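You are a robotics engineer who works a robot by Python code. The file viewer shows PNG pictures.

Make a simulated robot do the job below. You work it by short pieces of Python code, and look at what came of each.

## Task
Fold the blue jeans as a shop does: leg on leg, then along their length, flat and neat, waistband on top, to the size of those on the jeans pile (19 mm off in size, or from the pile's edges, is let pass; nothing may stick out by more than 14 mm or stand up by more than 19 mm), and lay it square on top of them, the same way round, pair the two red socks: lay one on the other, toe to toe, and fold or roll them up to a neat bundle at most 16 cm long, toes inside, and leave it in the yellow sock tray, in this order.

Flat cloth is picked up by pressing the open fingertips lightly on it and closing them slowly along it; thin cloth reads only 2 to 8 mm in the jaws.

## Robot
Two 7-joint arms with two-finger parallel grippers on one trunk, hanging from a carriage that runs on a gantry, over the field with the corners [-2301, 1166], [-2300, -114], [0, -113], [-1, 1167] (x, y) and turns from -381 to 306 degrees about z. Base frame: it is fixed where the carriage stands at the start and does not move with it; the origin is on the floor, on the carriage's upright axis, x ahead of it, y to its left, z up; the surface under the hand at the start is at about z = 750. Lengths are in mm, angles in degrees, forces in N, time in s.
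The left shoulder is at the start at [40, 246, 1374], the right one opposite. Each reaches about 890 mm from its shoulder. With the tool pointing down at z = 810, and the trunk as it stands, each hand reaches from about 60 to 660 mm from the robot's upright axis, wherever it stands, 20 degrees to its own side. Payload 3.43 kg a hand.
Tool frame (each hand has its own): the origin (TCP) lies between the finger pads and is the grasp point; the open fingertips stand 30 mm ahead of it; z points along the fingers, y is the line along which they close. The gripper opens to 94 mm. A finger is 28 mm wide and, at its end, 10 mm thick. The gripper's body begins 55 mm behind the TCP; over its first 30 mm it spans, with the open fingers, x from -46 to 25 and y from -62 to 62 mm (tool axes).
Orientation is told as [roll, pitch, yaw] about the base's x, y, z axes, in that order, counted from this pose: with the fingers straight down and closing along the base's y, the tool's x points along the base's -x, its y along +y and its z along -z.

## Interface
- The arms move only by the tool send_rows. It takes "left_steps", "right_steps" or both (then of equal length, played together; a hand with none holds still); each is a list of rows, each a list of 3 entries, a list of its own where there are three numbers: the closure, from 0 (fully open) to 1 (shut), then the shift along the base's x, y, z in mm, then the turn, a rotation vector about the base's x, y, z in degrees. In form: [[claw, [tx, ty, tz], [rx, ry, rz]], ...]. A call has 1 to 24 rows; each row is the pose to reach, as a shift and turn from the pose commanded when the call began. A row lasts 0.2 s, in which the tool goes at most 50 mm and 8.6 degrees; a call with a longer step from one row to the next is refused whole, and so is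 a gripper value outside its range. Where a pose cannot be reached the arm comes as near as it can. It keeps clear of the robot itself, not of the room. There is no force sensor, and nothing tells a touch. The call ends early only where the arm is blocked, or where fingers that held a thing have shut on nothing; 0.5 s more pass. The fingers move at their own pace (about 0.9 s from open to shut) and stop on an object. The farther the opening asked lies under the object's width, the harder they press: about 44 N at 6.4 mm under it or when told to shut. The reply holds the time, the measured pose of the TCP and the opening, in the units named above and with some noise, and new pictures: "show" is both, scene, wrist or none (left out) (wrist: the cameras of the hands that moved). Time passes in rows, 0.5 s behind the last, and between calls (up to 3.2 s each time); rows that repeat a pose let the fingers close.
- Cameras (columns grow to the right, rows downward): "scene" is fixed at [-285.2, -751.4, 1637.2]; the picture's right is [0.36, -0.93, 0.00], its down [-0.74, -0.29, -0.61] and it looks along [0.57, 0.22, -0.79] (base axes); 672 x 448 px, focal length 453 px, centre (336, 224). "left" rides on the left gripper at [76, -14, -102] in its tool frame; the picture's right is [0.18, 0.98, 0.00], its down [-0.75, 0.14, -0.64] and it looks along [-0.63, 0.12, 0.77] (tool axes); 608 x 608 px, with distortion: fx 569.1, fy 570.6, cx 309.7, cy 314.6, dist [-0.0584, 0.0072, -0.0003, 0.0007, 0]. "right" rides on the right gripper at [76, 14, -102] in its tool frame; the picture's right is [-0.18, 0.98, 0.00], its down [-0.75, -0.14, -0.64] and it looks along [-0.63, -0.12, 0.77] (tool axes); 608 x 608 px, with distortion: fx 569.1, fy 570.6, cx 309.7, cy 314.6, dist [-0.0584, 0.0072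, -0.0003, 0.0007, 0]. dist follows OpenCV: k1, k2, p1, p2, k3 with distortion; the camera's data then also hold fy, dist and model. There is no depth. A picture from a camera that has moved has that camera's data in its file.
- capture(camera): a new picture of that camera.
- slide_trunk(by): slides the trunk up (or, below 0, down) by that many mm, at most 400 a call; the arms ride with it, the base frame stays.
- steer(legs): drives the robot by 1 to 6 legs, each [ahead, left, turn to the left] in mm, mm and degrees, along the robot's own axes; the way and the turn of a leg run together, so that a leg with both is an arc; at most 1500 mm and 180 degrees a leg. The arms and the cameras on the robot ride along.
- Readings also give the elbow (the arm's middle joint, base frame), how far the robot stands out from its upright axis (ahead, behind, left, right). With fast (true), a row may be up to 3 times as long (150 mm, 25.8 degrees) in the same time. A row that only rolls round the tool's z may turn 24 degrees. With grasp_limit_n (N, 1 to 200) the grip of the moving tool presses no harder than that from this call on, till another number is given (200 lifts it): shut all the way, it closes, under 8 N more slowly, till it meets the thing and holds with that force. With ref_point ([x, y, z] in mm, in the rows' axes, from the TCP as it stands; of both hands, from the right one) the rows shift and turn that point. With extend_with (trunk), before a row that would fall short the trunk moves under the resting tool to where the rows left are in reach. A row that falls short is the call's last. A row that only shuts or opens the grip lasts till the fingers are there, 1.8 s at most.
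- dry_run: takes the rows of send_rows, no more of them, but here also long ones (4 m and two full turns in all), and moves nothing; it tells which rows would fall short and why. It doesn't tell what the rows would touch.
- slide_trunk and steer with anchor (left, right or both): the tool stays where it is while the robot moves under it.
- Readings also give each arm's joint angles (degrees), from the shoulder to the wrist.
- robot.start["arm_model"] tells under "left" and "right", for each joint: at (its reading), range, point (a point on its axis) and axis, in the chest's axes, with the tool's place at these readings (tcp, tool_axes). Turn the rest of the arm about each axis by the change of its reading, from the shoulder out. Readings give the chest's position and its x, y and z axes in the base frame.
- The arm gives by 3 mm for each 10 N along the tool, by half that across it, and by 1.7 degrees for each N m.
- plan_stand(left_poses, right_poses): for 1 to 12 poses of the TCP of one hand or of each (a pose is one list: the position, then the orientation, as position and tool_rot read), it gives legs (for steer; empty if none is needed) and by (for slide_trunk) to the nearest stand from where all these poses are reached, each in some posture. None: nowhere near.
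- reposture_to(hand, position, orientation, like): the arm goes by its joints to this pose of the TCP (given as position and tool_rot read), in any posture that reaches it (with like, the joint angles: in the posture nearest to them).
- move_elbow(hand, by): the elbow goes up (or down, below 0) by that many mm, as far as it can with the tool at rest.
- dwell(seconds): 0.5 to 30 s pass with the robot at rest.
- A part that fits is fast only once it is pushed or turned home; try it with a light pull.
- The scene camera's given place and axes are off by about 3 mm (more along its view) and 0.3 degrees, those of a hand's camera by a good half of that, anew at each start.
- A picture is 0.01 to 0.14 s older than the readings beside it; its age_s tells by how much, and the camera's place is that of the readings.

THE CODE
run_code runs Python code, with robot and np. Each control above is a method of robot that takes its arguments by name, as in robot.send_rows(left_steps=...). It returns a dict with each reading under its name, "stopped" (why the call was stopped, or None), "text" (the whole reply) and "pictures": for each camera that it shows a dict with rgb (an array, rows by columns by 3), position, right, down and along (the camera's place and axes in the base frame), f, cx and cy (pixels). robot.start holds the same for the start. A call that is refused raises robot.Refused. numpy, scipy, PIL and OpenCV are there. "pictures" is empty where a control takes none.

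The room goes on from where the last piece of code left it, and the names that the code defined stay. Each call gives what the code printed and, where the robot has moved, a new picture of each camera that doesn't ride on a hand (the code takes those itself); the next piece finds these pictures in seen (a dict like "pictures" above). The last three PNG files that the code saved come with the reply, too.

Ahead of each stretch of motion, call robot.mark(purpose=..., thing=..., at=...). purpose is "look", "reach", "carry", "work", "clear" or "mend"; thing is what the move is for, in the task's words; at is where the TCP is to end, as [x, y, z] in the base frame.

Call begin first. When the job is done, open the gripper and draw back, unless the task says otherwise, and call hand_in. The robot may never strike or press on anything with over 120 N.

Request:
begin()

```text
The code runs in /workdir/runs/start0.
clock: 0.0
left_position: [461.2, -43.9, 1005.7]
left_tool_rot: [-0.1, 0.0, -0.1]
left_finger_gap: 93.9
left_joint angles: [24.6, -9.2, -41.7, 88.5, 23.9, -114.7, 19.6]
left_elbow: [199.0, 172.0, 1083.0]
right_position: [369.2, -492.3, 1096.1]
right_tool_rot: [0.0, 0.0, -0.1]
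right_finger_gap: 93.9
right_joint angles: [-21.6, 110.9, 3.3, 113.0, -64.6, 10.4, 120.1]
right_elbow: [114.0, -562.0, 1477.0]
trunk travel left (down, up): [-607.0, 174.0]
robot x, y, heading: [-1.3, 1.7, -0.1]
stands out: [510.0, 90.0, 310.0, 640.0]
chest position: [-0.0, -0.0, 1374.0]
chest axes: [[1.0, 0.0, 0.0], [0.0, 1.0, 0.0], [0.0, 0.0, 1.0]]
at 0 s; pictures: scene
```

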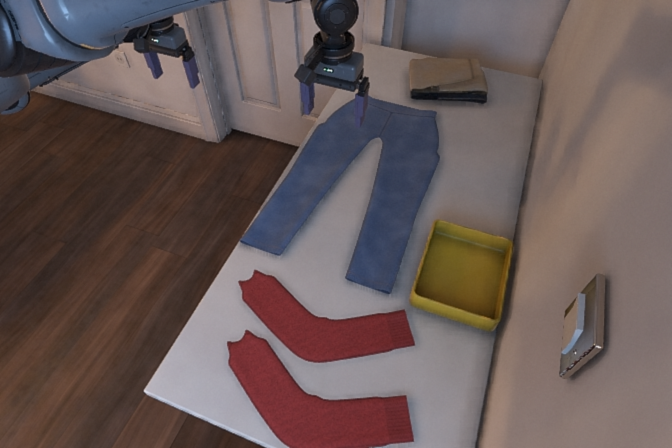

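```python
import numpy as np, cv2
from PIL import Image
print(robot.start.keys())
for k,v in robot.start.items():
    if k not in ('pictures','text'): print(k, v)
P={}
for c in ['scene','left','right']:
    r=robot.capture(camera=c)
    P[c]=r['pictures'][c]
    print(c,{k:v for k,v in P[c].items() if k!='rgb'})
Image.fromarray(P['scene']['rgb']).resize((1344,896),Image.LANCZOS).save('s.png')
Image.fromarray(P['left']['rgb']).save('l.png')
Image.fromarray(P['right']['rgb']).save('r.png')
```

```text
dict_keys(['stopped', 'text', 'clock', 'left_position', 'left_tool_rot', 'left_finger_gap', 'left_joint angles', 'left_elbow', 'right_position', 'right_tool_rot', 'right_finger_gap', 'right_joint angles', 'right_elbow', 'trunk travel left (down, up)', 'robot x, y, heading', 'stands out', 'chest position', 'chest axes', 'pictures', 'arm_model'])
stopped None
clock 0.0
left_position [461.2, -43.9, 1005.7]
left_tool_rot [-0.1, 0.0, -0.1]
left_finger_gap 93.9
left_joint angles [24.6, -9.2, -41.7, 88.5, 23.9, -114.7, 19.6]
left_elbow [199.0, 172.0, 1083.0]
right_position [369.2, -492.3, 1096.1]
right_tool_rot [0.0, 0.0, -0.1]
right_finger_gap 93.9
right_joint angles [-21.6, 110.9, 3.3, 113.0, -64.6, 10.4, 120.1]
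right_elbow [114.0, -562.0, 1477.0]
trunk travel left (down, up) [-607.0, 174.0]
robot x, y, heading [-1.3, 1.7, -0.1]
stands out [510.0, 90.0, 310.0, 640.0]
chest position [-0.0, -0.0, 1374.0]
chest axes [[1.0, 0.0, 0.0], [0.0, 1.0, 0.0], [0.0, 0.0, 1.0]]
arm_model {'left': {'at': [24.63, -9.2, -41.66, 88.47, 23.85, -114.74, 19.64], 'range': [[-66.0, 170.0], [-23.0, 147.0], [-147.0, 147.0], [2.0, 144.0], [-84.0, 84.0], [-115.0, 115.0], [-172.0, 172.0]], 'point': [[40.0, 173.2, 0.0], [40.0, 246.2, 0.0], [81.8, 229.9, -91.2], [199.2, 171.5, -291.2], [394.3, -19.8, -211.0], [461.1, -43.7, -178.2], [461.2, -43.7, -233.2]], 'axis': [[0.0, -1.0, 0.0], [0.909, 0.0, 0.4168], [-0.4114, 0.1598, 0.8973], [-0.6539, -0.7375, -0.1685], [-0.3943, 0.1422, 0.9079], [-0.337, -0.9415, 0.0011], [-0.0004, 0.0014, 1.0]], 'slides': [False, False, False, False, False, False, False], 'tcp': [461.2, -43.9, -368.2], 'tool_axes': [[-1.0, 0.0009, -0.0004], [0.0009, 1.0, -0.0014], [0.0004, -0.0014, -1.0]]}, 'right': {'at': [-21.59, 110.93, 3.32, 113.03, -64.61, 10.41, 120.08], 'range': [[-66.0, 170.0], [-23.0, 147.0], [-147.0, 147.0], [2.0, 144.0], [-84.0, 84.0], [-115.0, 115.0], [-172.0, 172.0]], 'point': [[40.0, -173.2, 0.0], [40.0, -246.2, 0.0], [53.4, -341.1, 33.8], [114.2, -562.0, 102.6], [362.0, -479.8, -11.0], [369.1, -492.1, -87.9], [369.1, -492.1, -142.9]], 'axis': [[0.0, -1.0, 0.0], [-0.9299, 0.0, 0.3679], [0.1314, -0.934, 0.3322], [0.2892, 0.3566, 0.8884], [0.4919, -0.8515, 0.1817], [0.8659, 0.5002, 0.0], [0.0005, -0.0009, -1.0]], 'slides': [False, False, False, False, False, False, False], 'tcp': [369.2, -492.3, -277.9], 'tool_axes': [[-1.0, 0.0011, -0.0005], [0.0011, 1.0, -0.0009], [0.0005, -0.0009, -1.0]]}}
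scene {'position': array([-285.2, -751.4, 1637.2]), 'right': array([ 0.3641, -0.9314,  0.    ]), 'down': array([-0.7356, -0.2875, -0.6134]), 'along': array([ 0.5713,  0.2233, -0.7898]), 'f': 453.4, 'cx': 336.0, 'cy': 224.0, 'age_s': 0.123}
left {'position': array([ 385.1,  -58.3, 1107.4]), 'right': array([-0.1831,  0.9831, -0.0027]), 'down': array([0.7537, 0.1421, 0.6416]), 'along': array([ 0.6311,  0.1155, -0.767 ]), 'f': 569.1, 'cx': 309.7, 'cy': 314.6, 'fy': 570.6, 'dist': array([-0.0584,  0.0072, -0.0003,  0.0007,  0.    ]), 'model': 'radial', 'age_s': 0.1}
right {'position': array([ 293.3, -477.6, 1198.6]), 'right': array([ 0.1854,  0.9827, -0.002 ]), 'down': array([ 0.7533, -0.1407,  0.6424]), 'along': array([ 0.631 , -0.1207, -0.7664]), 'f': 569.1, 'cx': 309.7, 'cy': 314.6, 'fy': 570.6, 'dist': array([-0.0584,  0.0072, -0.0003,  0.0007,  0.    ]), 'model': 'radial', 'age_s': 0.111}
at 0 s; pictures: s.png, l.png, r.png
```

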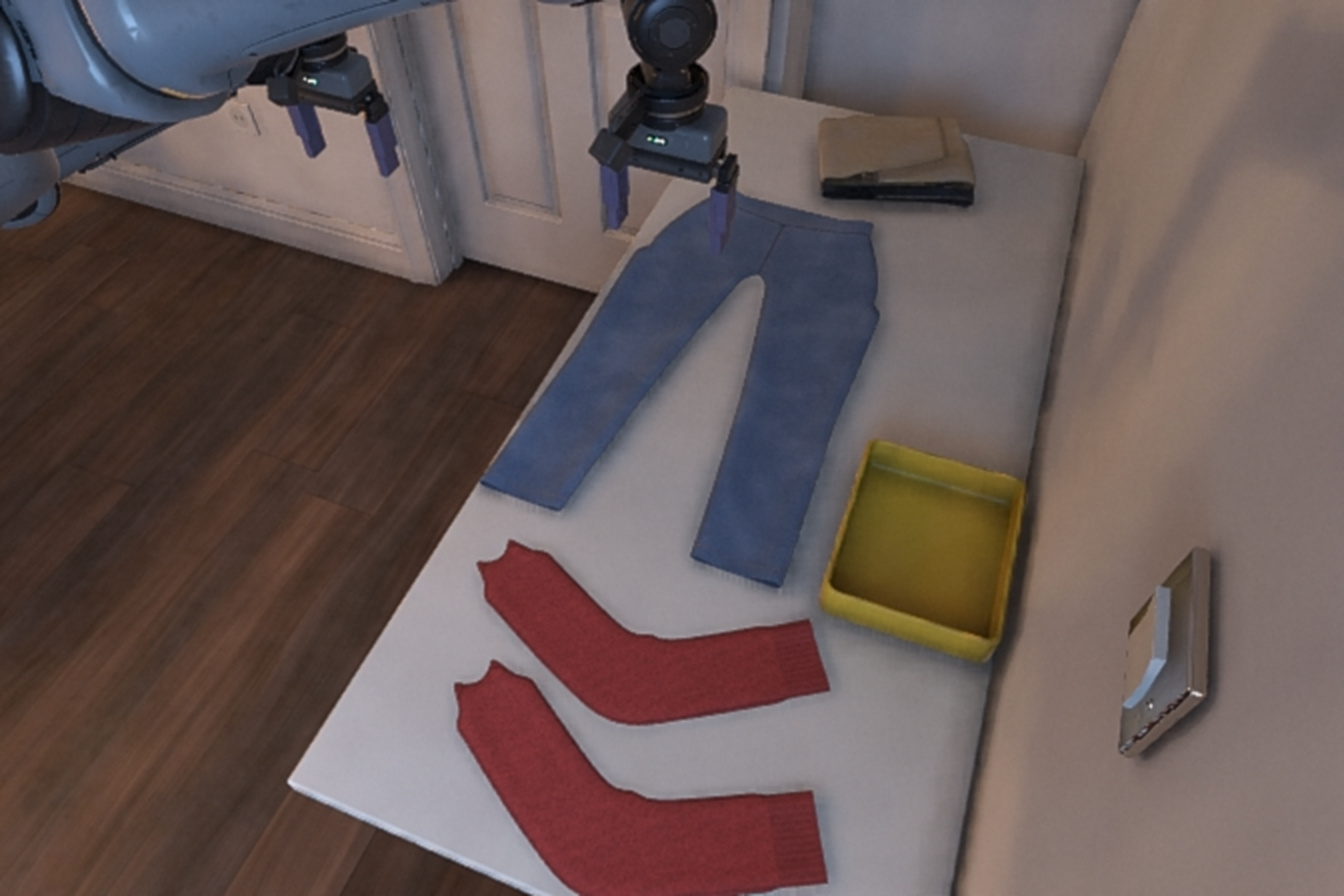

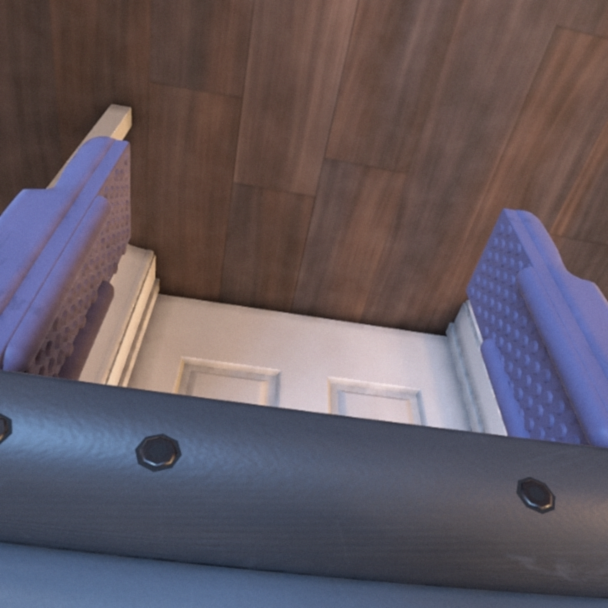

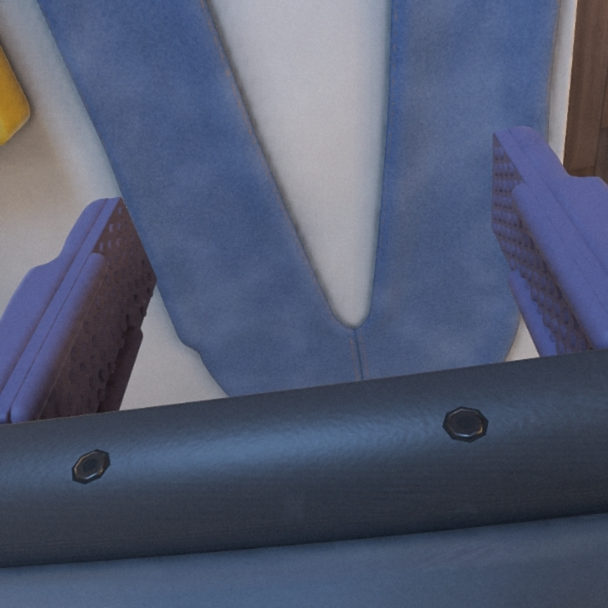

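```python
def proj(p,X):
    X=np.asarray(X,float); d=X-p['position']
    x=d@p['right']; y=d@p['down']; z=d@p['along']
    x=x/z;y=y/z
    if 'dist' in p:
        k1,k2,p1,p2,k3=p['dist']; r2=x*x+y*y
        g=1+k1*r2+k2*r2*r2+k3*r2**3
        x,y=x*g+2*p1*x*y+p2*(r2+2*x*x), y*g+p1*(r2+2*y*y)+2*p2*x*y
    u=p['f']*x+p['cx']; v=p.get('fy',p['f'])*y+p['cy']
    u=np.where(z>0,u,-1e4)
    return np.stack([u,v],-1)
def ray(p,u,v):
    if 'dist' in p:
        K=np.array([[p['f'],0,p['cx']],[0,p['fy'],p['cy']],[0,0,1]])
        x,y=cv2.undistortPoints(np.array([[[u,v]]],float),K,np.array(p['dist']))[0,0]
    else: x,y=(u-p['cx'])/p['f'],(v-p['cy'])/p['f']
    d=p['along']+x*p['right']+y*p['down']
    return d/np.linalg.norm(d)
def back(p,u,v,z=750):
    d=ray(p,u,v); return p['position']+d*(z-p['position'][2])/d[2]
def tri(obs):
    A=np.zeros((3,3));b=np.zeros(3)
    for p,u,v in obs:
        d=ray(p,u,v);M=np.eye(3)-np.outer(d,d);A+=M;b+=M@p['position']
    X=np.linalg.solve(A,b)
    return X,[float(np.linalg.norm(np.cross(X-p['position'],ray(p,u,v)))) for p,u,v in obs]
def top(p,x0,x1,y0,y1,z=750,s=1.0,grid=50,name=None,gain=1.0):
    # image right = +x, up = +y
    xs=x0+np.arange(int((x1-x0)*s))/s; ys=y1-np.arange(int((y1-y0)*s))/s
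    X,Y=np.meshgrid(xs,ys); uv=proj(p,np.stack([X,Y,np.full_like(X,z)],-1)).astype(np.float32)
    im=cv2.remap(p['rgb'],uv[...,0],uv[...,1],cv2.INTER_CUBIC)
    im=np.clip(im.astype(float)*gain,0,255).astype(np.uint8)
    if grid:
        o=im.copy()
        for x in range(int(np.ceil(x0/grid)*grid),int(x1),grid):
            c=int(round((x-x0)*s)); cv2.line(o,(c,0),(c,im.shape[0]),(255,255,0),1)
        for y in range(int(np.ceil(y0/grid)*grid),int(y1),grid):
            c=int(round((y1-y)*s)); cv2.line(o,(0,c),(im.shape[1],c),(255,255,0),1)
        im=cv2.addWeighted(im,.8,o,.2,0)
        for x in range(int(np.ceil(x0/grid)*grid),int(x1),grid):
            cv2.putText(im,str(x),(int((x-x0)*s)+2,12),0,.38,(0,255,0),1)
        for y in range(int(np.ceil(y0/grid)*grid),int(y1),grid):
            cv2.putText(im,str(y),(2,int((y1-y)*s)-2),0,.38,(0,255,0),1)
    if name: Image.fromarray(im).save(name)
    return im
def crop(p,u0,u1,v0,v1,k,name,gain=1.0):
    im=Image.fromarray(np.clip(p['rgb'][v0:v1,u0:u1]*float(gain),0,255).astype(np.uint8)).resize(((u1-u0)*k,(v1-v0)*k),Image.BICUBIC); im.save(name)
def avgcap(c,n=6):
    a=[robot.capture(camera=c)['pictures'][c] for i in range(n)]
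    p=dict(a[-1]); p['rgb']=np.mean([q['rgb'] for q in a],0).round().astype(np.uint8); return p
S0=avgcap('scene'); R0=P['right']
top(S0,-300,1300,-1100,-200,s=1,name='t.png',gain=1.3)
top(R0,200,900,-850,-250,s=1.5,name='t2.png')
crop(S0,390,510,40,120,10,'c.png',1.6)
print(tri([(S0,378.5,137.3),(R0,354,328)]))
print(robot.capture(camera='scene')['clock'] if 'clock' in r else r.keys())
```

```text
(array([ 671.44548451, -505.40554419,  772.64082934]), [1.8769994095533962, 1.876999409553015])
dict_keys(['stopped', 'text', 'taken', 'pictures'])
at 0 s; pictures: t.png, t2.png, c.png
```

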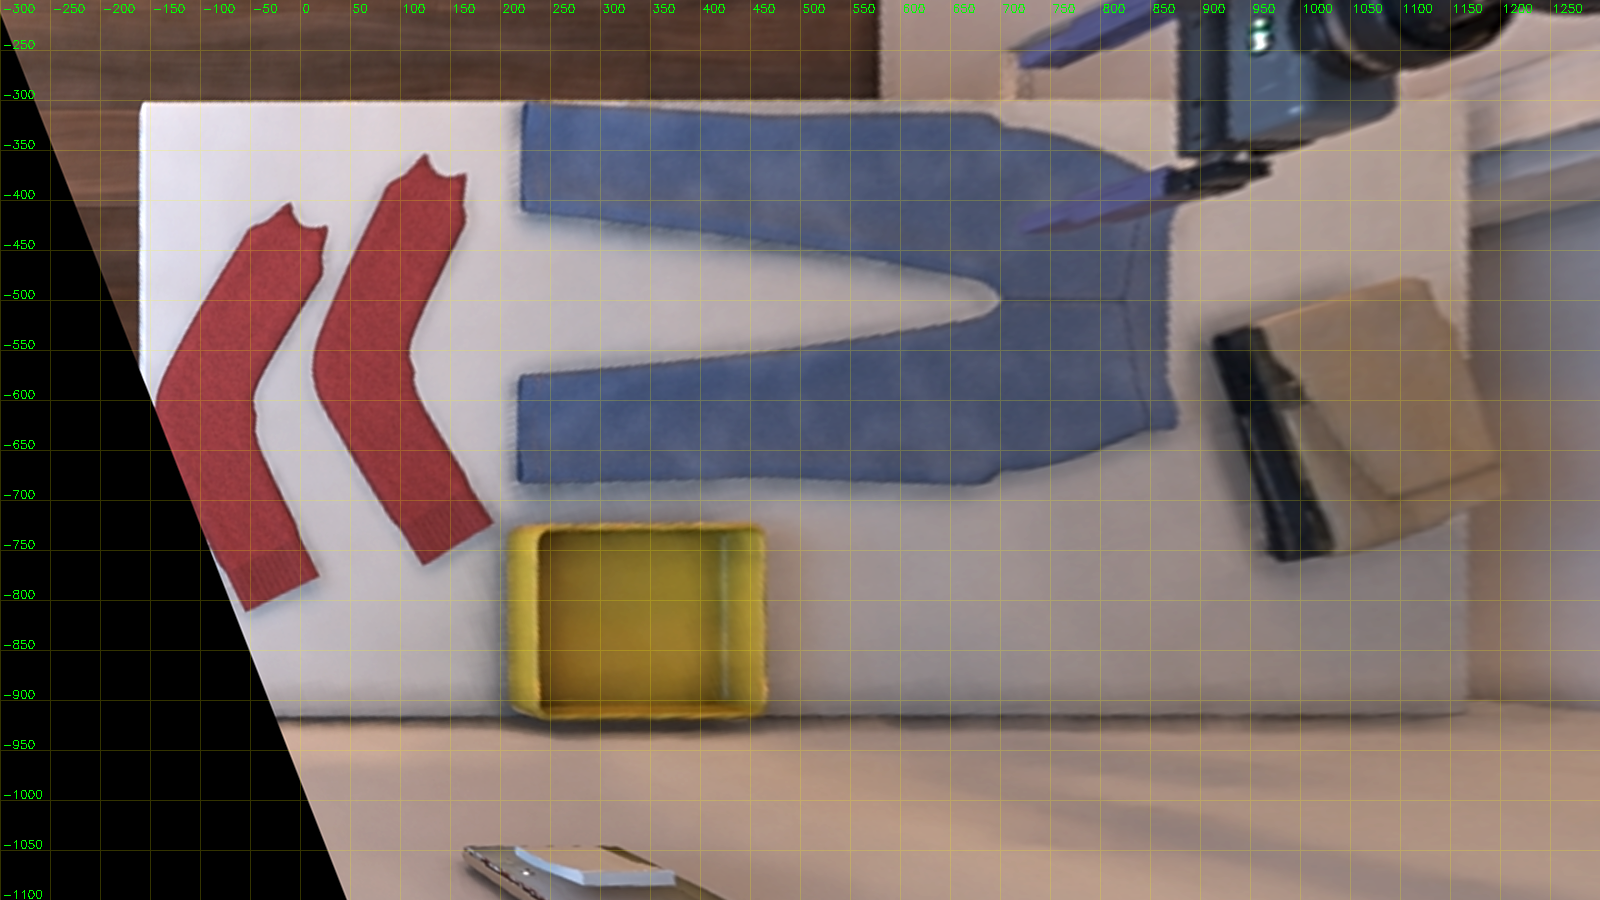

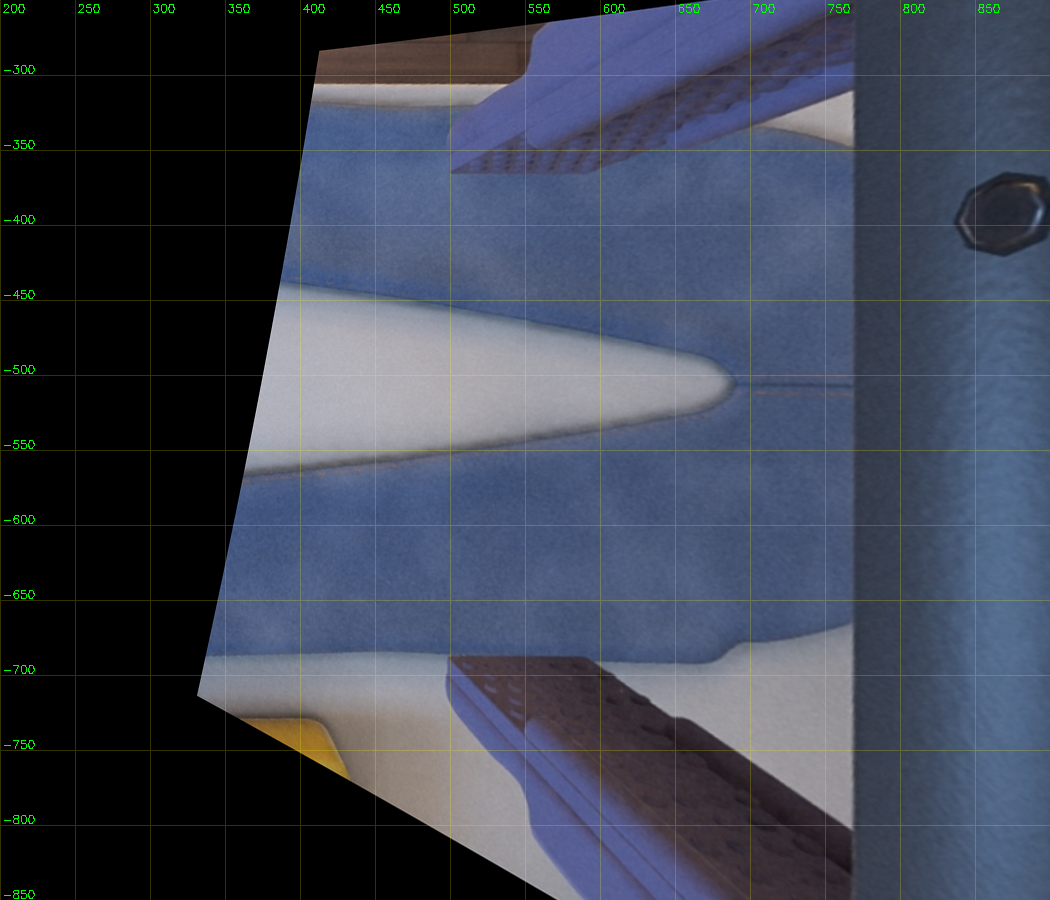

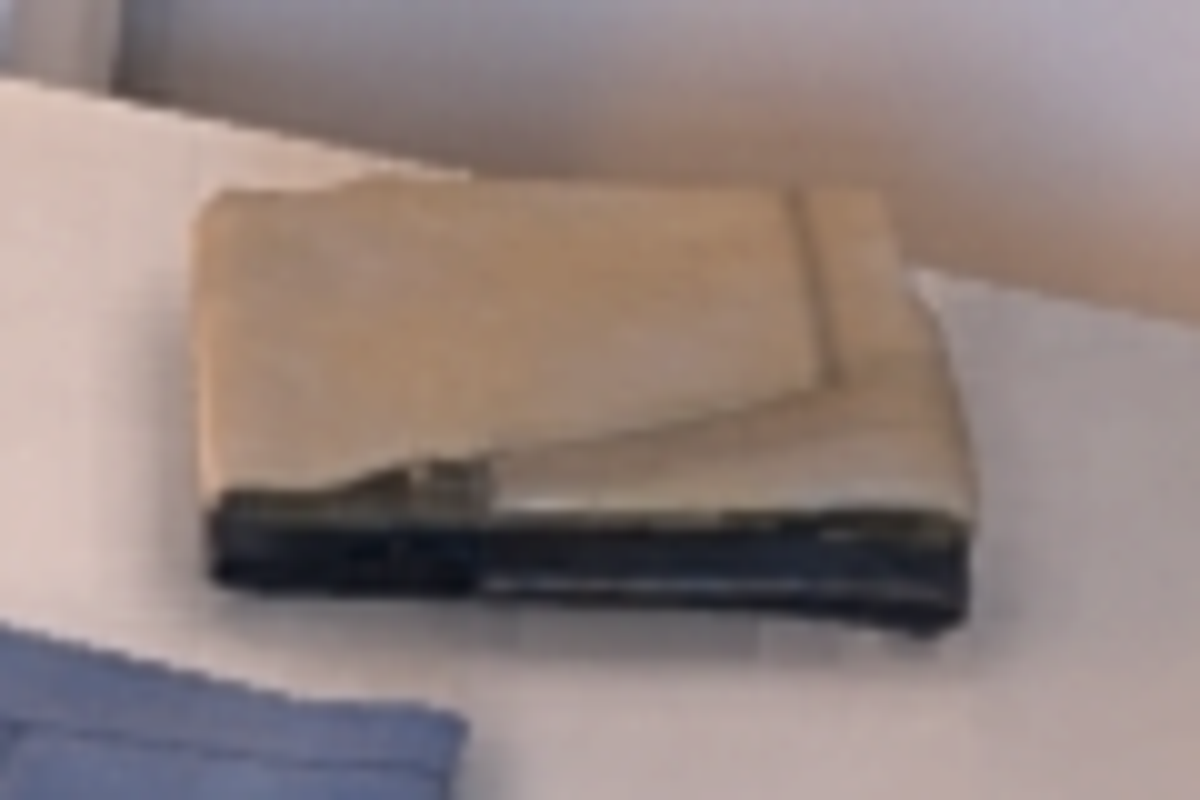

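```python
def ps(l=None,r=None):
    kw={}
    if l: kw['left_poses']=l
    if r: kw['right_poses']=r
    try:
        o=robot.plan_stand(**kw); print(o['text'])
        return o
    except Exception as e: print('ERR',e)
print(robot.start['text'])
for x,y in [(230,-320),(230,-670),(800,-370),(850,-620),(950,-530),(1000,-620),(1030,-720)]:
    print(x,y)
    ps(r=[[x,y,800,0,0,0]])
    ps(l=[[x,y,800,0,0,0]])
```

```text
clock: 0.0
left_position: [461.2, -43.9, 1005.7]
left_tool_rot: [-0.1, 0.0, -0.1]
left_finger_gap: 93.9
left_joint angles: [24.6, -9.2, -41.7, 88.5, 23.9, -114.7, 19.6]
left_elbow: [199.0, 172.0, 1083.0]
right_position: [369.2, -492.3, 1096.1]
right_tool_rot: [0.0, 0.0, -0.1]
right_finger_gap: 93.9
right_joint angles: [-21.6, 110.9, 3.3, 113.0, -64.6, 10.4, 120.1]
right_elbow: [114.0, -562.0, 1477.0]
trunk travel left (down, up): [-607.0, 174.0]
robot x, y, heading: [-1.3, 1.7, -0.1]
stands out: [510.0, 90.0, 310.0, 640.0]
chest position: [-0.0, -0.0, 1374.0]
chest axes: [[1.0, 0.0, 0.0], [0.0, 1.0, 0.0], [0.0, 0.0, 1.0]]
230 -320
legs: []
by: 0.0
legs: [[-0.4, -109.9, 0.0], [0.0, 0.0, -15.0]]
by: -200.0
230 -670
legs: []
by: -100.0
legs: [[-0.4, -109.9, 0.0], [0.0, 0.0, -90.0]]
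by: -200.0
800 -370
legs: [[-0.4, -109.9, 0.0], [0.0, 0.0, 60.0]]
by: -300.0
legs: [[-0.4, -109.9, 0.0], [0.0, 0.0, -90.0]]
by: -300.0
850 -620
legs: None
by: None
legs: None
by: None
950 -530
legs: None
by: None
legs: None
by: None
1000 -620
legs: None
by: None
legs: None
by: None
1030 -720
legs: None
by: None
legs: None
by: None
at 0 s; pictures: scene
```

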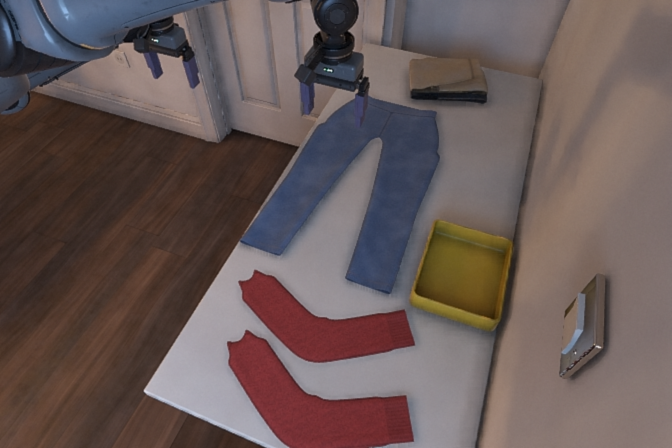

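```python
from scipy.spatial.transform import Rotation as Rot, Slerp
from scipy.optimize import least_squares
AM=robot.start['arm_model']
R00=np.diag([-1.,1,-1])
def rpy2R(r): return Rot.from_euler('xyz',r,degrees=True).as_matrix()@R00
def R2rpy(R): return Rot.from_matrix(R@R00.T).as_euler('xyz',degrees=True)
def rv(a,deg):
    a=np.asarray(a,float);a=a/np.linalg.norm(a);t=np.radians(deg)
    K=np.array([[0,-a[2],a[1]],[a[2],0,-a[0]],[-a[1],a[0],0]])
    return np.eye(3)+np.sin(t)*K+(1-np.cos(t))*K@K
def fk(h,q):
    m=AM[h];R=np.eye(3);t=np.zeros(3);pts=[]
    for i in range(7):
        p=np.array(m['point'][i]);pts.append(R@p+t)
        Ri=rv(m['axis'][i],q[i]-m['at'][i])
        t=t+R@(p-Ri@p);R=R@Ri
    return R@np.array(m['tcp'])+t,R@np.array(m['tool_axes']).T,np.array(pts)
def fkw(h,q,st):
    p,R,pts=fk(h,q);C=rv([0,0,1],st[3]);o=np.array(st[:3],float)
    return C@p+o,C@R,pts@C.T+o
def ik(h,p,R,st,q0=None,w=0.02,marg=2):
    rg=np.array(AM[h]['range']);lo=rg[:,0]+marg;hi=rg[:,1]-marg
    q0=np.clip(np.array(AM[h]['at'] if q0 is None else q0,float),lo+.01,hi-.01)
    def f(q):
        a,b,_=fkw(h,q,st)
        return np.r_[a-p,Rot.from_matrix(b@R.T).as_rotvec()*200,w*(q-q0)]
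    s=least_squares(f,q0,bounds=(lo,hi),max_nfev=80)
    e=f(s.x);return s.x,np.linalg.norm(e[:3]),np.degrees(np.linalg.norm(e[3:6])/200),fkw(h,s.x,st)[2][3]
rng=np.random.default_rng(0)
def ikall(h,p,R,st,n=8):
    rg=np.array(AM[h]['range']);out=[]
    for i in range(n):
        q,e,a,el=ik(h,p,R,st,rng.uniform(rg[:,0]*.7,rg[:,1]*.7))
        out.append((round(e,1),round(a,1),q.round(),el.round()))
    return sorted(out,key=lambda o:o[0]+3*o[1])
for h in ['left','right']:
    best=0
    for q4 in [2,5,10,15,20,30]:
        _,_,pts=fk(h,[0,0,0,q4,0,0,0]);print(h,q4,np.linalg.norm(pts[5]-pts[1]).round(1),end=' | ')
    print(fk(h,[0]*7))
def tipR(tip,rpy):
    R=rpy2R(rpy);return np.array(tip,float)-30*R[:,2],R
for hd in [-80,-90,-100]:
    st=(0,-110,1074,hd);print('heading',hd)
    for h,tip,rpy in [('left',(800,-650,750),(0,-30,0)),('left',(800,-350,755),(0,-30,0)),('right',(240,-670,750),(0,-30,0)),('right',(240,-320,755),(0,-30,0))]:
        o=ikall(h,*tipR(tip,rpy),st,5)
        print(h,tip,o[0],o[1])
```

```text
left 2 700.9 | left 5 702.0 | left 10 702.7 | left 15 702.1 | left 20 700.2 | left 30 692.3 | (array([  39.99112381,  246.29552547, -889.93692956]), array([[-1.00000047e+00, -1.25660972e-04,  1.07171196e-04],
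       [-1.25094061e-04,  1.00000138e+00,  6.45608986e-05],
       [-1.05919211e-04,  6.41874526e-05, -1.00000105e+00]]), array([[  40.        ,  173.2       ,    0.        ],
       [  40.        ,  246.2       ,    0.        ],
       [  39.9887937 ,  246.14941968, -101.63841457],
       [  71.25854974,  246.17524871, -338.73654128],
       [  39.93704735,  246.21029919, -621.7748819 ],
       [  39.97726943,  246.19552869, -699.93681742],
       [  40.03064439,  246.29786512, -754.93678722]]))
right 2 701.0 | right 5 702.1 | right 10 702.8 | right 15 702.2 | right 20 700.2 | right 30 692.4 | (array([  40.20279352, -246.28579928, -889.99663426]), array([[-1.00000072e+00, -8.02245269e-05,  6.65153360e-05],
       [-7.97709866e-05,  1.00000101e+00,  5.42458577e-05],
       [-6.55296770e-05,  5.36905478e-05, -1.00000053e+00]]), array([[  40.        , -173.2       ,    0.        ],
       [  40.        , -246.2       ,    0.        ],
       [  40.03373998, -246.25938125, -101.62679438],
       [  71.32575268, -246.18185386, -338.79275722],
       [  40.08846372, -246.22416271, -621.79606107],
       [  40.100945  , -246.21669789, -699.99650728],
       [  40.16122136, -246.21466091, -754.99647421]]))
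heading -80
left (800, -650, 750) (np.float64(5.6), np.float64(1.3), array([ 72.,  30., -17.,  10.,   0., -65.,  60.]), array([ 460., -366., 1009.])) (np.float64(7.4), np.float64(1.9), array([  85.,   26.,  145.,   14.,   17.,   52., -103.]), array([ 463., -366., 1023.]))
left (800, -350, 755) (np.float64(0.0), np.float64(0.0), array([  6.,  32.,  36.,  94.,  19., -96.,  24.]), array([ 450., -125.,  800.])) (np.float64(0.0), np.float64(0.0), array([ -31.,  124.,  -20.,   93.,  -38.,   -3., -170.]), array([ 552., -175., 1214.]))
right (240, -670, 750) (np.float64(0.0), np.float64(0.0), array([ 69.,  -3., -58.,  49., -74., -19.,  47.]), array([-134., -500.,  971.])) (np.float64(0.0), np.float64(0.0), array([ 68.,  -4., -55.,  48., -75., -21.,  46.]), array([-132., -498.,  966.]))
right (240, -320, 755) (np.float64(0.0), np.float64(0.0), array([  -4.,  -13.,  -58.,  119.,    6., -101.,  -30.]), array([-134., -167.,  750.])) (np.float64(0.0), np.float64(0.0), array([ 102.,   -9., -109.,  118.,  -44.,  -20.,  131.]), array([ -99., -498., 1133.]))
heading -90
left (800, -650, 750) (np.float64(0.0), np.float64(0.0), array([ 92.,  32., 129.,  31.,  30.,  40., -92.]), array([ 444., -426., 1063.])) (np.float64(0.0), np.float64(0.0), array([ 49.,  41.,   3.,  38.,  10., -78.,  48.]), array([ 471., -362.,  932.]))
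left (800, -350, 755) (np.float64(0.0), np.float64(0.0), array([  98.,   22.,  106.,   96.,   44.,   -9., -117.]), array([ 402., -450., 1108.])) (np.float64(0.0), np.float64(0.0), array([-55.,  68.,  62.,  89., -82., -40., 154.]), array([ 570.,  -75., 1003.]))
right (240, -670, 750) (np.float64(0.0), np.float64(0.0), array([ 85., -19., -98.,  35., -57.,  19.,  59.]), array([-106., -458., 1044.])) (np.float64(0.0), np.float64(0.0), array([  94.,  -18., -119.,   46.,  -37.,   31.,   83.]), array([-117., -465., 1080.]))
right (240, -320, 755) (np.float64(0.0), np.float64(0.0), array([ 63., -11., -83., 108., -79., -34., 106.]), array([-153., -442.,  927.])) (np.float64(0.0), np.float64(0.0), array([   4.,  -15.,  -71.,  113.,   38., -103.,  -54.]), array([-128., -181.,  756.]))
heading -100
left (800, -650, 750) (np.float64(0.0), np.float64(0.0), array([ 81.,  40.,  93.,  29.,  60.,  10., -60.]), array([ 431., -468., 1036.])) (np.float64(0.0), np.float64(0.0), array([ 31.,  47.,  23.,  50.,  18., -82.,  38.]), array([ 465., -373.,  899.]))
left (800, -350, 755) (np.float64(0.0), np.float64(0.0), array([ -64.,  140.,  -73.,   99.,   31.,   -6., -133.]), array([ 436., -449., 1171.])) (np.float64(0.0), np.float64(0.0), array([ 101.,   37.,  104.,   97.,   44.,  -11., -124.]), array([ 418., -476., 1116.]))
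right (240, -670, 750) (np.float64(24.5), np.float64(7.3), array([  88.,  -21., -106.,   47.,  -42.,   20.,   70.]), array([-155., -433., 1053.])) (np.float64(24.5), np.float64(7.3), array([  88.,  -21., -106.,   47.,  -42.,   20.,   70.]), array([-155., -433., 1053.]))
right (240, -320, 755) (np.float64(0.0), np.float64(0.0), array([  94.,  -20., -103.,  107.,  -48.,  -14.,  113.]), array([-159., -434., 1087.])) (np.float64(0.0), np.float64(0.0), array([  87.,  -19., -100.,  107.,  -54.,  -17.,  110.]), array([-166., -436., 1054.]))
at 0 s; pictures: none, as the robot has not moved
```

```python
ST=dict(robot.start)
CMD={h:[np.array(ST[h+'_position'],float),rpy2R([0,0,0]),0.0] for h in ['left','right']}
def upd(o,sync=()):
    global ST
    if 'left_position' in o: ST=dict(o)
    for h in sync: CMD[h][0]=np.array(ST[h+'_position'],float);CMD[h][1]=rpy2R(ST[h+'_tool_rot'])
    return o
def stand():
    c=ST['chest position'];a=ST['chest axes'][0];return (c[0],c[1],c[2],np.degrees(np.arctan2(a[1],a[0])))
def show(hs=('left','right')):
    print('t',ST['clock'],'stopped',ST['stopped'],'stand',np.round(stand(),1))
    for h in hs: print(' ',h,ST[h+'_position'],ST[h+'_tool_rot'],'gap',ST[h+'_finger_gap'],'err',(np.array(ST[h+'_position'])-CMD[h][0]).round(1),'q',ST[h+'_joint angles'],'el',ST[h+'_elbow'])
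def ang(A,B): return np.degrees(Rot.from_matrix(B@A.T).magnitude())
def lerp(a,b,t):
    return [a[0]+(b[0]-a[0])*t, Rot.from_rotvec(Rot.from_matrix(b[1]@a[1].T).as_rotvec()*t).as_matrix()@a[1], a[2]+(b[2]-a[2])*t]
def W(p,r,c): return [np.array(p,float), rpy2R(r) if np.shape(r)==(3,) else np.array(r), float(c)]
def resample(paths,v=45,w=8,dc=0.25,ease=True,start=None):
    # paths: hand -> list of waypoints (same count); v may be a list per segment
    hs=list(paths);full={h:[(start or CMD)[h]]+list(paths[h]) for h in hs};n=len(full[hs[0]])-1
    vs=v if np.ndim(v) else [v]*n
    d=[max(max(np.linalg.norm(full[h][i+1][0]-full[h][i][0])/vs[i],ang(full[h][i][1],full[h][i+1][1])/w,abs(full[h][i+1][2]-full[h][i][2])/dc,1e-6) for h in hs) for i in range(n)]
    s=np.r_[0,np.cumsum(d)];T=s[-1]
    N=int(np.ceil(T+(1 if ease and T>1.5 else 0)));st=np.ones(N)
    if ease and N>2: st[0]=st[-1]=.5
    ts=np.cumsum(st)/st.sum()*T
    out={h:[] for h in hs}
    for t in ts:
        i=min(np.searchsorted(s,t-1e-9)-1,n-1);i=max(i,0);f=(t-s[i])/d[i]
        for h in hs: out[h].append(lerp(full[h][i],full[h][i+1],min(f,1)))
    return out
def torows(h,poses):
    p0,R0_,_=CMD[h]
    return [[float(np.clip(c,0,1)),(p-p0).round(2).tolist(),np.degrees(Rot.from_matrix(R@R0_.T).as_rotvec()).round(3).tolist()] for p,R,c in poses]
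def play(seq,show_='none',**kw):
    hs=list(seq);N=len(seq[hs[0]]);k=int(np.ceil(N/24));b=np.linspace(0,N,k+1).round().astype(int)
    for i in range(k):
        a={h+'_steps':torows(h,seq[h][b[i]:b[i+1]]) for h in hs}
        o=robot.send_rows(show=show_ if i==k-1 else 'none',**a,**kw);upd(o)
        if o['stopped']:
            print('STOPPED',o['text']);upd(o,hs)
            for h in hs: CMD[h][2]=seq[h][b[i+1]-1][2]
            return o
        for h in hs: CMD[h]=[x.copy() if hasattr(x,'copy') else x for x in seq[h][b[i+1]-1]]
        extra=[l for l in o['text'].split('\n') if l.split(':')[0] not in o]
        if extra: print('NOTE',extra)
    return o
def dry(seq):
    hs=list(seq);N=len(seq[hs[0]]);idx=np.unique(np.linspace(0,N-1,min(N,24)).round().astype(int))
    o=robot.dry_run(**{h+'_steps':torows(h,[seq[h][i] for i in idx]) for h in hs});print('dry',N,o['text']);return o
def cat(*seqs): return {h:sum([list(s[h]) for s in seqs],[]) for h in seqs[0]}
def last(seq): return {h:seq[h][-1] for h in seq}
def simq(h,poses,st=None,q=None,every=1):
    q=np.array(ST[h+'_joint angles'] if q is None else q)
    for i,(p,R,c) in enumerate(poses):
        s=stand() if st is None else (st[i] if isinstance(st,list) else st)
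        q,e,a,el=ik(h,p,R,s,q)
        if i%every==0 or i==len(poses)-1 or e>2: print(h,i,p.round(),round(e,1),round(a,1),q.round(),el.round())
    return q
L1=W((680,-110,1120),(0,-30,0),0);R1=W((200,-580,1120),(0,-30,0),0)
sq=resample({'left':[L1],'right':[R1]});dry(sq)
for h,g in [('left',L1),('right',R1)]:
    q=simq(h,sq[h],every=20)
    sts=[(0,-y,1374,0) for y in (30,70,112)]+[(0,-112,1374,-a) for a in range(8,89,8)]+[(0,-112,z,-88) for z in (1300,1200,1100)]
    q=simq(h,[g]*len(sts),sts,q,every=3)
```

```text
dry 7 every row is in reach
left 0 [ 479.  -49. 1015.] 0.0 0.0 [  27.  -10.  -42.   86.   24. -113.   20.] [ 211.  167. 1091.]
left 6 [ 680. -110. 1120.] 0.0 0.0 [ 54. -21. -36.  51.  12. -82.  28.] [ 306.  108. 1213.]
left 0 [ 680. -110. 1120.] 0.0 0.0 [ 51. -17. -35.  58.  12. -85.  26.] [ 304.   99. 1195.]
left 3 [ 680. -110. 1120.] 0.0 0.0 [ 41.  -1. -27.  82.  11. -94.  22.] [ 312.   74. 1136.]
left 6 [ 680. -110. 1120.] 0.0 0.0 [  23.   20.   -7.  106.   17. -104.   20.] [ 354.   87. 1092.]
left 9 [ 680. -110. 1120.] 0.0 0.0 [  -3.   24.   28.  124.   23. -108.   12.] [ 359.   65. 1069.]
left 12 [ 680. -110. 1120.] 0.0 0.0 [ -14.   11.   69.  131.   30. -108.  -10.] [ 329.  -26. 1054.]
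left 14 [ 680. -110. 1120.] 9.7 4.9 [   2.   14.   94.  134.    0. -113.   -7.] [ 358. -150.  978.]
left 15 [ 680. -110. 1120.] 32.3 16.2 [   2.   22.   93.  138.   -0. -113.   -6.] [ 402. -145.  897.]
left 16 [ 680. -110. 1120.] 52.9 26.6 [   1.   33.   93.  136.   -0. -113.   -5.] [ 460. -139.  834.]
right 0 [ 355. -500. 1098.] 0.0 0.0 [ -9. 110.  -9. 116. -63.   8. 119.] [  88. -567. 1476.]
right 6 [ 200. -580. 1120.] 0.0 0.0 [ 34. 140. -88. 130.  -6.  10.  91.] [ -94. -488. 1573.]
right 0 [ 200. -580. 1120.] 0.0 0.0 [ 34. 141. -88. 136.  -6.   6.  91.] [ -97. -512. 1577.]
right 2 [ 200. -580. 1120.] 17.8 4.6 [ 117.  145. -100.  142.  -82.   -3.   86.] [-189. -578. 1251.]
right 3 [ 200. -580. 1120.] 13.4 3.3 [ 125.  132. -111.  142.  -82.   -8.   93.] [-192. -609. 1248.]
right 4 [ 200. -580. 1120.] 3.8 0.9 [ 139.  120. -127.  142.  -82.  -14.  100.] [-193. -632. 1252.]
right 6 [ 200. -580. 1120.] 0.0 0.0 [ 129.   78. -138.  134.  -50.  -11.  107.] [-199. -664. 1412.]
right 9 [ 200. -580. 1120.] 0.0 0.0 [ 113.   38. -125.  115.  -36.   -1.  109.] [-192. -609. 1469.]
right 12 [ 200. -580. 1120.] 0.0 0.0 [ 107.    7. -118.   92.  -33.   12.  102.] [-194. -520. 1461.]
right 15 [ 200. -580. 1120.] 0.0 0.0 [ 122.    0. -107.   83.  -41.   32.  104.] [-205. -451. 1373.]
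right 16 [ 200. -580. 1120.] 0.0 0.0 [ 131.   -1. -105.   75.  -45.   44.  104.] [-198. -419. 1316.]
at 0 s; pictures: scene
```

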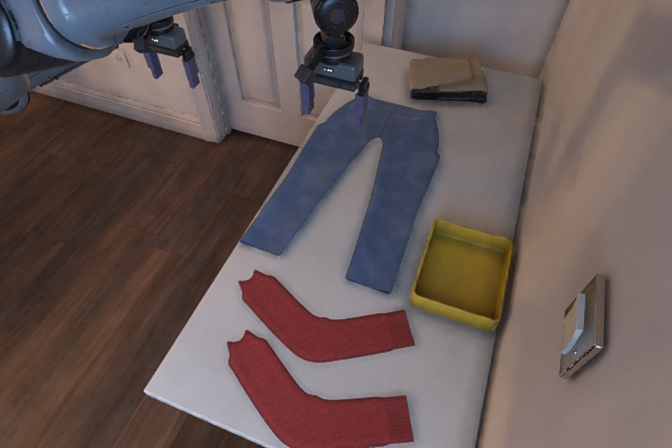

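```python
for L1,R1 in [(W((700,-110,1130),(0,-30,0),0),W((290,-620,1130),(0,-30,0),0))]:
  sq=resample({'left':[L1],'right':[R1]});dry(sq)
  for h,g in [('left',L1),('right',R1)]:
    q=simq(h,sq[h],every=20)
    sts=[(0,-y,1374,0) for y in (30,70,112)]+[(0,-112,1374,-a) for a in range(8,89,8)]
    q=simq(h,[g]*len(sts),sts,q,every=2)
    st=(0,-112,1374,-88)
    g2=W((760,-600,1150),(0,-30,0),0) if h=='left' else W((225,-650,1130),(0,-30,0),0)
    print('on');q=simq(h,resample({h:[g2]},start={h:g})[h],st,q,every=4)
    st=(0,-112,1100,-88);g2[0][2]-=274
    if h=='left': ws=[W((785,-645,782),(0,-30,0),0),W((785,-500,920),(0,-30,0),0),W((785,-350,790),(0,-30,0),0)]
    else: ws=[W((225,-670,782),(0,-30,0),0),W((225,-500,900),(0,-30,0),0),W((225,-320,790),(0,-30,0),0)]
    print('fold');q=simq(h,resample({h:ws},start={h:g2})[h],st,q,every=3)
```

```text
dry 8 every row is in reach
left 0 [ 478.  -49. 1015.] 0.0 0.0 [  26.  -11.  -40.   87.   20. -113.   22.] [ 207.  165. 1089.]
left 7 [ 700. -110. 1130.] 0.0 0.0 [ 60. -21. -33.  44.  -2. -80.  41.] [ 321.  109. 1240.]
left 0 [ 700. -110. 1130.] 0.0 0.0 [ 56. -17. -32.  52.  -4. -83.  40.] [ 320.  100. 1219.]
left 2 [ 700. -110. 1130.] 0.0 0.0 [ 49.  -9. -26.  66.  -8. -87.  35.] [ 310.   65. 1179.]
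left 4 [ 700. -110. 1130.] 0.0 0.0 [ 39.   5. -15.  87.  -7. -97.  35.] [ 337.   68. 1128.]
left 6 [ 700. -110. 1130.] 0.0 0.0 [  26.   14.    2.  103.   -5. -103.   32.] [ 354.   56. 1092.]
left 8 [ 700. -110. 1130.] 0.0 0.0 [  12.   17.   24.  116.   -3. -107.   25.] [ 358.   28. 1068.]
left 10 [ 700. -110. 1130.] 0.0 0.0 [   2.   14.   51.  125.   -0. -108.   14.] [ 349.  -24. 1053.]
left 12 [ 700. -110. 1130.] 0.0 0.0 [   0.   11.   78.  128.    3. -108.   -1.] [ 341.  -99. 1047.]
left 13 [ 700. -110. 1130.] 0.0 0.0 [   0.   11.   92.  127.    5. -108.   -9.] [ 342. -140. 1047.]
on
left 0 [ 703. -132. 1131.] 0.0 0.0 [  -1.   11.   88.  127.    5. -108.   -4.] [ 343. -134. 1048.]
left 4 [ 725. -310. 1138.] 0.0 0.0 [  -5.   25.   59.  116.    5. -109.   27.] [ 413. -128. 1077.]
left 8 [ 746. -489. 1145.] 0.0 0.0 [  14.   39.   31.   91.    6. -105.   43.] [ 477. -223. 1136.]
left 11 [ 760. -600. 1150.] 0.0 0.0 [ 37.  43.  11.  66.   5. -97.  50.] [ 487. -307. 1196.]
fold
left 0 [ 765. -609.  858.] 0.0 0.0 [ 38.  42.   9.  61.   5. -94.  51.] [ 484. -313.  925.]
left 3 [ 785. -616.  810.] 0.0 0.0 [ 41.  41.   8.  51.   5. -84.  51.] [ 481. -323.  930.]
left 6 [ 785. -524.  897.] 0.0 0.0 [  26.   44.   25.   77.    4. -102.   44.] [ 496. -263.  901.]
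left 9 [ 785. -430.  859.] 0.0 0.0 [   9.   37.   43.   92.    3. -101.   37.] [ 472. -198.  850.]
left 12 [ 785. -350.  790.] 0.0 0.0 [ -1.  27.  55.  97.   2. -94.  32.] [ 425. -149.  810.]
right 0 [ 364. -501. 1099.] 0.0 0.0 [-13. 109.  -4. 114. -65.   9. 118.] [  95. -568. 1470.]
right 7 [ 290. -620. 1130.] 0.0 0.0 [ 30. 129. -72. 118. -14.  12.  99.] [ -46. -527. 1546.]
right 0 [ 290. -620. 1130.] 0.0 0.0 [ 30. 131. -71. 124. -14.   8. 101.] [ -50. -553. 1551.]
right 2 [ 290. -620. 1130.] 0.0 0.0 [ 30. 132. -67. 137. -17.  -3. 106.] [ -52. -630. 1557.]
right 4 [ 290. -620. 1130.] 0.0 0.0 [ 25.  99. -34. 129. -50.  -8. 107.] [-115. -686. 1418.]
right 6 [ 290. -620. 1130.] 0.0 0.0 [ 51.  60. -42. 113. -79. -18.  98.] [-110. -667. 1275.]
right 8 [ 290. -620. 1130.] 0.0 0.0 [ 63.  35. -52.  96. -82. -21.  88.] [-109. -623. 1259.]
right 10 [ 290. -620. 1130.] 0.0 0.0 [ 70.  13. -59.  76. -79. -20.  76.] [-110. -568. 1276.]
right 12 [ 290. -620. 1130.] 0.0 0.0 [ 77. -10. -66.  52. -74. -14.  62.] [ -96. -498. 1312.]
right 13 [ 290. -620. 1130.] 0.1 0.0 [ 89. -21. -91.  43. -61.  12.  69.] [ -84. -460. 1369.]
on
right 0 [ 274. -628. 1130.] 0.0 0.0 [ 89. -18. -90.  46. -62.  11.  68.] [-100. -468. 1368.]
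right 2 [ 225. -650. 1130.] 0.0 0.0 [ 89. -10. -89.  53. -62.  11.  67.] [-145. -486. 1366.]
fold
right 0 [ 225. -656.  834.] 0.0 0.0 [ 87. -11. -91.  50. -61.  12.  65.] [-139. -483. 1082.]
right 3 [ 225. -604.  828.] 0.0 0.0 [ 84.  -5. -89.  67. -60.   3.  73.] [-171. -491. 1068.]
right 6 [ 225. -493.  895.] 0.0 0.0 [ 88.  -2. -82.  92. -68.  -5.  94.] [-191. -496. 1090.]
right 9 [ 225. -378.  825.] 0.0 0.0 [ 80.  -5. -89. 107. -66. -20. 107.] [-172. -487. 1040.]
right 11 [ 225. -320.  790.] 0.0 0.0 [ 76.  -9. -95. 110. -64. -28. 112.] [-150. -476. 1015.]
at 0 s; pictures: scene
```

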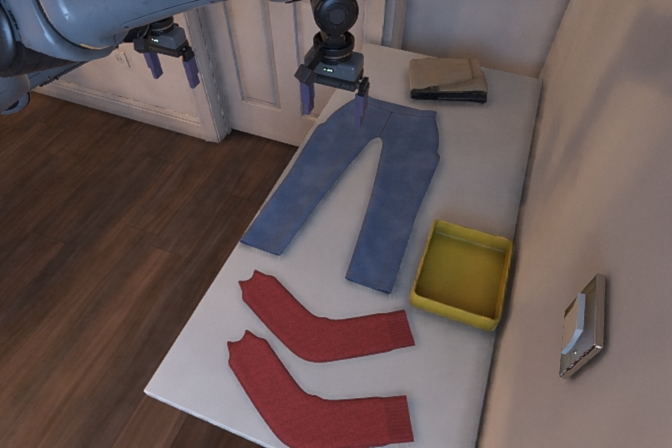

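```python
robot.mark(purpose='reach',thing='blue jeans',at=[225,-665,782])
L1=W((700,-110,1130),(0,-30,0),0);R1=W((275,-620,1130),(0,-30,0),0)
o=play(resample({'left':[L1],'right':[R1]}));show()
R1p=avgcap('right',3)
o=robot.steer(legs=[[0,-112,0],[0,0,-88]],anchor='both');upd(o);print(o['text']);show()
Image.fromarray(R1p['rgb']).save('r.png')
```

```text
t 2.2 stopped None stand [  -0.   -0. 1374.    0.]
  left [700.3, -110.2, 1129.6] [0.1, -29.7, 0.0] gap 93.9 err [ 0.3 -0.2 -0.4] q [59.1, -24.4, -31.0, 41.7, 16.8, -78.6, 22.1] el [313.0, 92.0, 1242.0]
  right [275.0, -620.5, 1130.0] [0.1, -30.2, 0.0] gap 93.9 err [ 0.  -0.5  0. ] q [36.4, 130.1, -75.9, 119.1, -17.2, 12.4, 95.6] el [-70.0, -525.0, 1535.0]
clock: 7.7
left_position: [700.1, -115.2, 1130.2]
left_tool_rot: [-0.3, -30.1, -0.6]
left_finger_gap: 93.9
left_joint angles: [39.4, 6.2, -21.9, 86.2, 20.2, -96.6, 14.4]
left_elbow: [343.0, 70.0, 1131.0]
right_position: [271.8, -621.8, 1130.0]
right_tool_rot: [0.2, -29.8, -0.8]
right_finger_gap: 93.9
right_joint angles: [28.1, 102.0, -38.2, 130.1, -47.3, -6.8, 106.5]
right_elbow: [-132.0, -678.0, 1431.0]
trunk travel left (down, up): [-607.0, 174.0]
robot x, y, heading: [2.5, -109.3, -16.8]
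stands out: [710.0, 90.0, 340.0, 660.0]
chest position: [-0.0, -110.0, 1374.1]
chest axes: [[0.9577, -0.2879, 0.0], [0.2879, 0.9577, 0.0001], [0.0, -0.0001, 1.0]]
cut short: leg 2
t 7.7 stopped None stand [  -0.  -110.  1374.1  -16.7]
  left [700.1, -115.2, 1130.2] [-0.3, -30.1, -0.6] gap 93.9 err [ 0.1 -5.2  0.2] q [39.4, 6.2, -21.9, 86.2, 20.2, -96.6, 14.4] el [343.0, 70.0, 1131.0]
  right [271.8, -621.8, 1130.0] [0.2, -29.8, -0.8] gap 93.9 err [-3.2 -1.8  0. ] q [28.1, 102.0, -38.2, 130.1, -47.3, -6.8, 106.5] el [-132.0, -678.0, 1431.0]
at 8 s; pictures: scene, r.png
```

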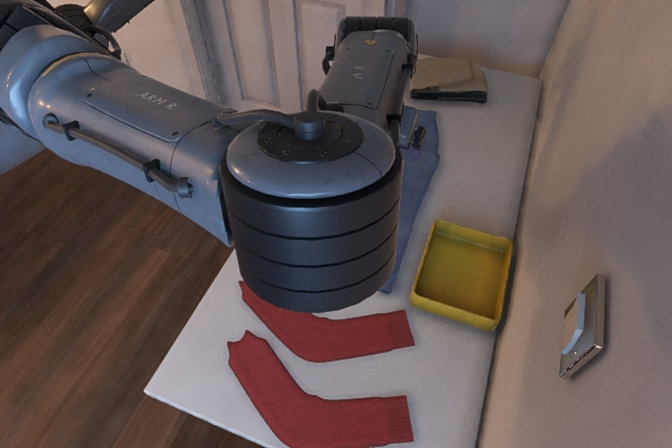

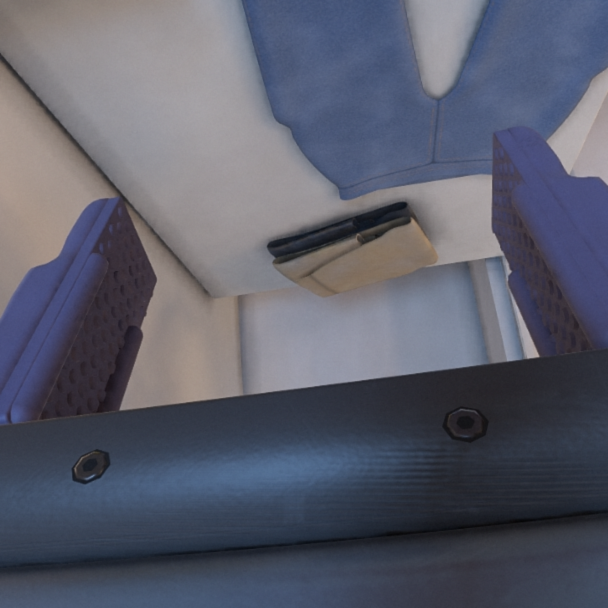

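```python
print({k:v for k,v in o.items() if k not in('pictures','text')})
o=robot.steer(legs=[[0,0,-71]],anchor='both');upd(o);print(o['text']);show()
```

```text
{'stopped': None, 'clock': 7.7, 'left_position': [700.1, -115.2, 1130.2], 'left_tool_rot': [-0.3, -30.1, -0.6], 'left_finger_gap': 93.9, 'left_joint angles': [39.4, 6.2, -21.9, 86.2, 20.2, -96.6, 14.4], 'left_elbow': [343.0, 70.0, 1131.0], 'right_position': [271.8, -621.8, 1130.0], 'right_tool_rot': [0.2, -29.8, -0.8], 'right_finger_gap': 93.9, 'right_joint angles': [28.1, 102.0, -38.2, 130.1, -47.3, -6.8, 106.5], 'right_elbow': [-132.0, -678.0, 1431.0], 'trunk travel left (down, up)': [-607.0, 174.0], 'robot x, y, heading': [2.5, -109.3, -16.8], 'stands out': [710.0, 90.0, 340.0, 660.0], 'chest position': [-0.0, -110.0, 1374.1], 'chest axes': [[0.9577, -0.2879, 0.0], [0.2879, 0.9577, 0.0001], [0.0, -0.0001, 1.0]], 'cut short': 'leg 2'}
clock: 11.9
left_position: [700.1, -117.9, 1130.1]
left_tool_rot: [-0.4, -30.3, -0.8]
left_finger_gap: 93.9
left_joint angles: [16.8, 26.0, 3.0, 110.6, 26.5, -105.8, 11.7]
left_elbow: [383.0, 77.0, 1092.0]
right_position: [270.0, -623.3, 1130.1]
right_tool_rot: [0.3, -29.7, -1.2]
right_finger_gap: 93.9
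right_joint angles: [56.2, 45.5, -44.0, 104.9, -84.4, -20.8, 92.3]
right_elbow: [-123.0, -637.0, 1252.0]
trunk travel left (down, up): [-607.0, 174.0]
robot x, y, heading: [-3.2, -109.4, -41.7]
stands out: [600.0, 90.0, 530.0, 560.0]
chest position: [-0.0, -110.0, 1373.8]
chest axes: [[0.7404, -0.6721, 0.0], [0.6721, 0.7404, 0.0], [0.0, 0.0, 1.0]]
cut short: leg 1
t 11.9 stopped None stand [  -0.  -110.  1373.8  -42.2]
  left [700.1, -117.9, 1130.1] [-0.4, -30.3, -0.8] gap 93.9 err [ 0.1 -7.9  0.1] q [16.8, 26.0, 3.0, 110.6, 26.5, -105.8, 11.7] el [383.0, 77.0, 1092.0]
  right [270.0, -623.3, 1130.1] [0.3, -29.7, -1.2] gap 93.9 err [-5.  -3.3  0.1] q [56.2, 45.5, -44.0, 104.9, -84.4, -20.8, 92.3] el [-123.0, -637.0, 1252.0]
at 12 s; pictures: scene
```

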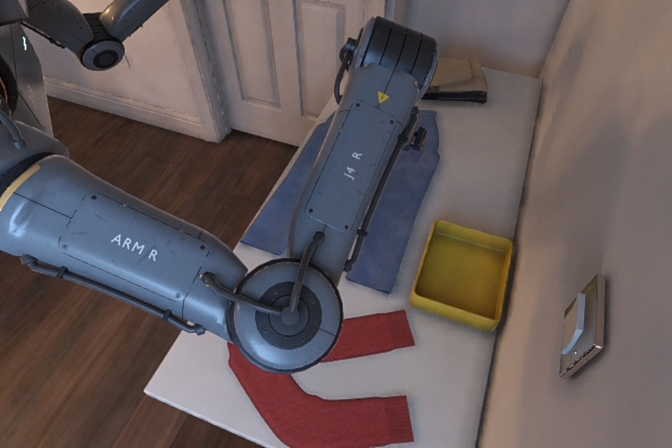

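```python
o=robot.move_elbow(hand='right',by=100);upd(o);show()
o=robot.steer(legs=[[0,0,-45]],anchor='both');upd(o);print(o.get('cut short'));show()
```

```text
t 13.4 stopped None stand [  -0.  -110.  1372.1  -42.2]
  left [699.9, -117.9, 1130.2] [-0.3, -30.3, -0.8] gap 93.9 err [-0.1 -7.9  0.2] q [17.0, 26.2, 3.0, 110.7, 26.4, -106.1, 11.7] el [384.0, 77.0, 1091.0]
  right [269.8, -623.4, 1130.3] [0.3, -29.7, -1.2] gap 93.9 err [-5.2 -3.4  0.3] q [84.7, 54.4, -84.5, 108.3, -62.8, -8.3, 99.9] el [-145.0, -659.0, 1355.0]
leg 1
t 14.8 stopped None stand [  -0.  -110.  1372.2  -46. ]
  left [700.1, -116.3, 1130.2] [-0.4, -30.4, -0.9] gap 93.9 err [ 0.1 -6.3  0.2] q [12.4, 27.4, 8.9, 113.7, 27.6, -106.9, 10.2] el [386.0, 76.0, 1087.0]
  right [271.0, -622.8, 1129.7] [0.3, -29.6, -1.2] gap 93.9 err [-4.  -2.8 -0.3] q [84.6, 48.3, -84.2, 104.3, -63.2, -7.8, 98.2] el [-144.0, -649.0, 1352.0]
at 15 s; pictures: scene
```

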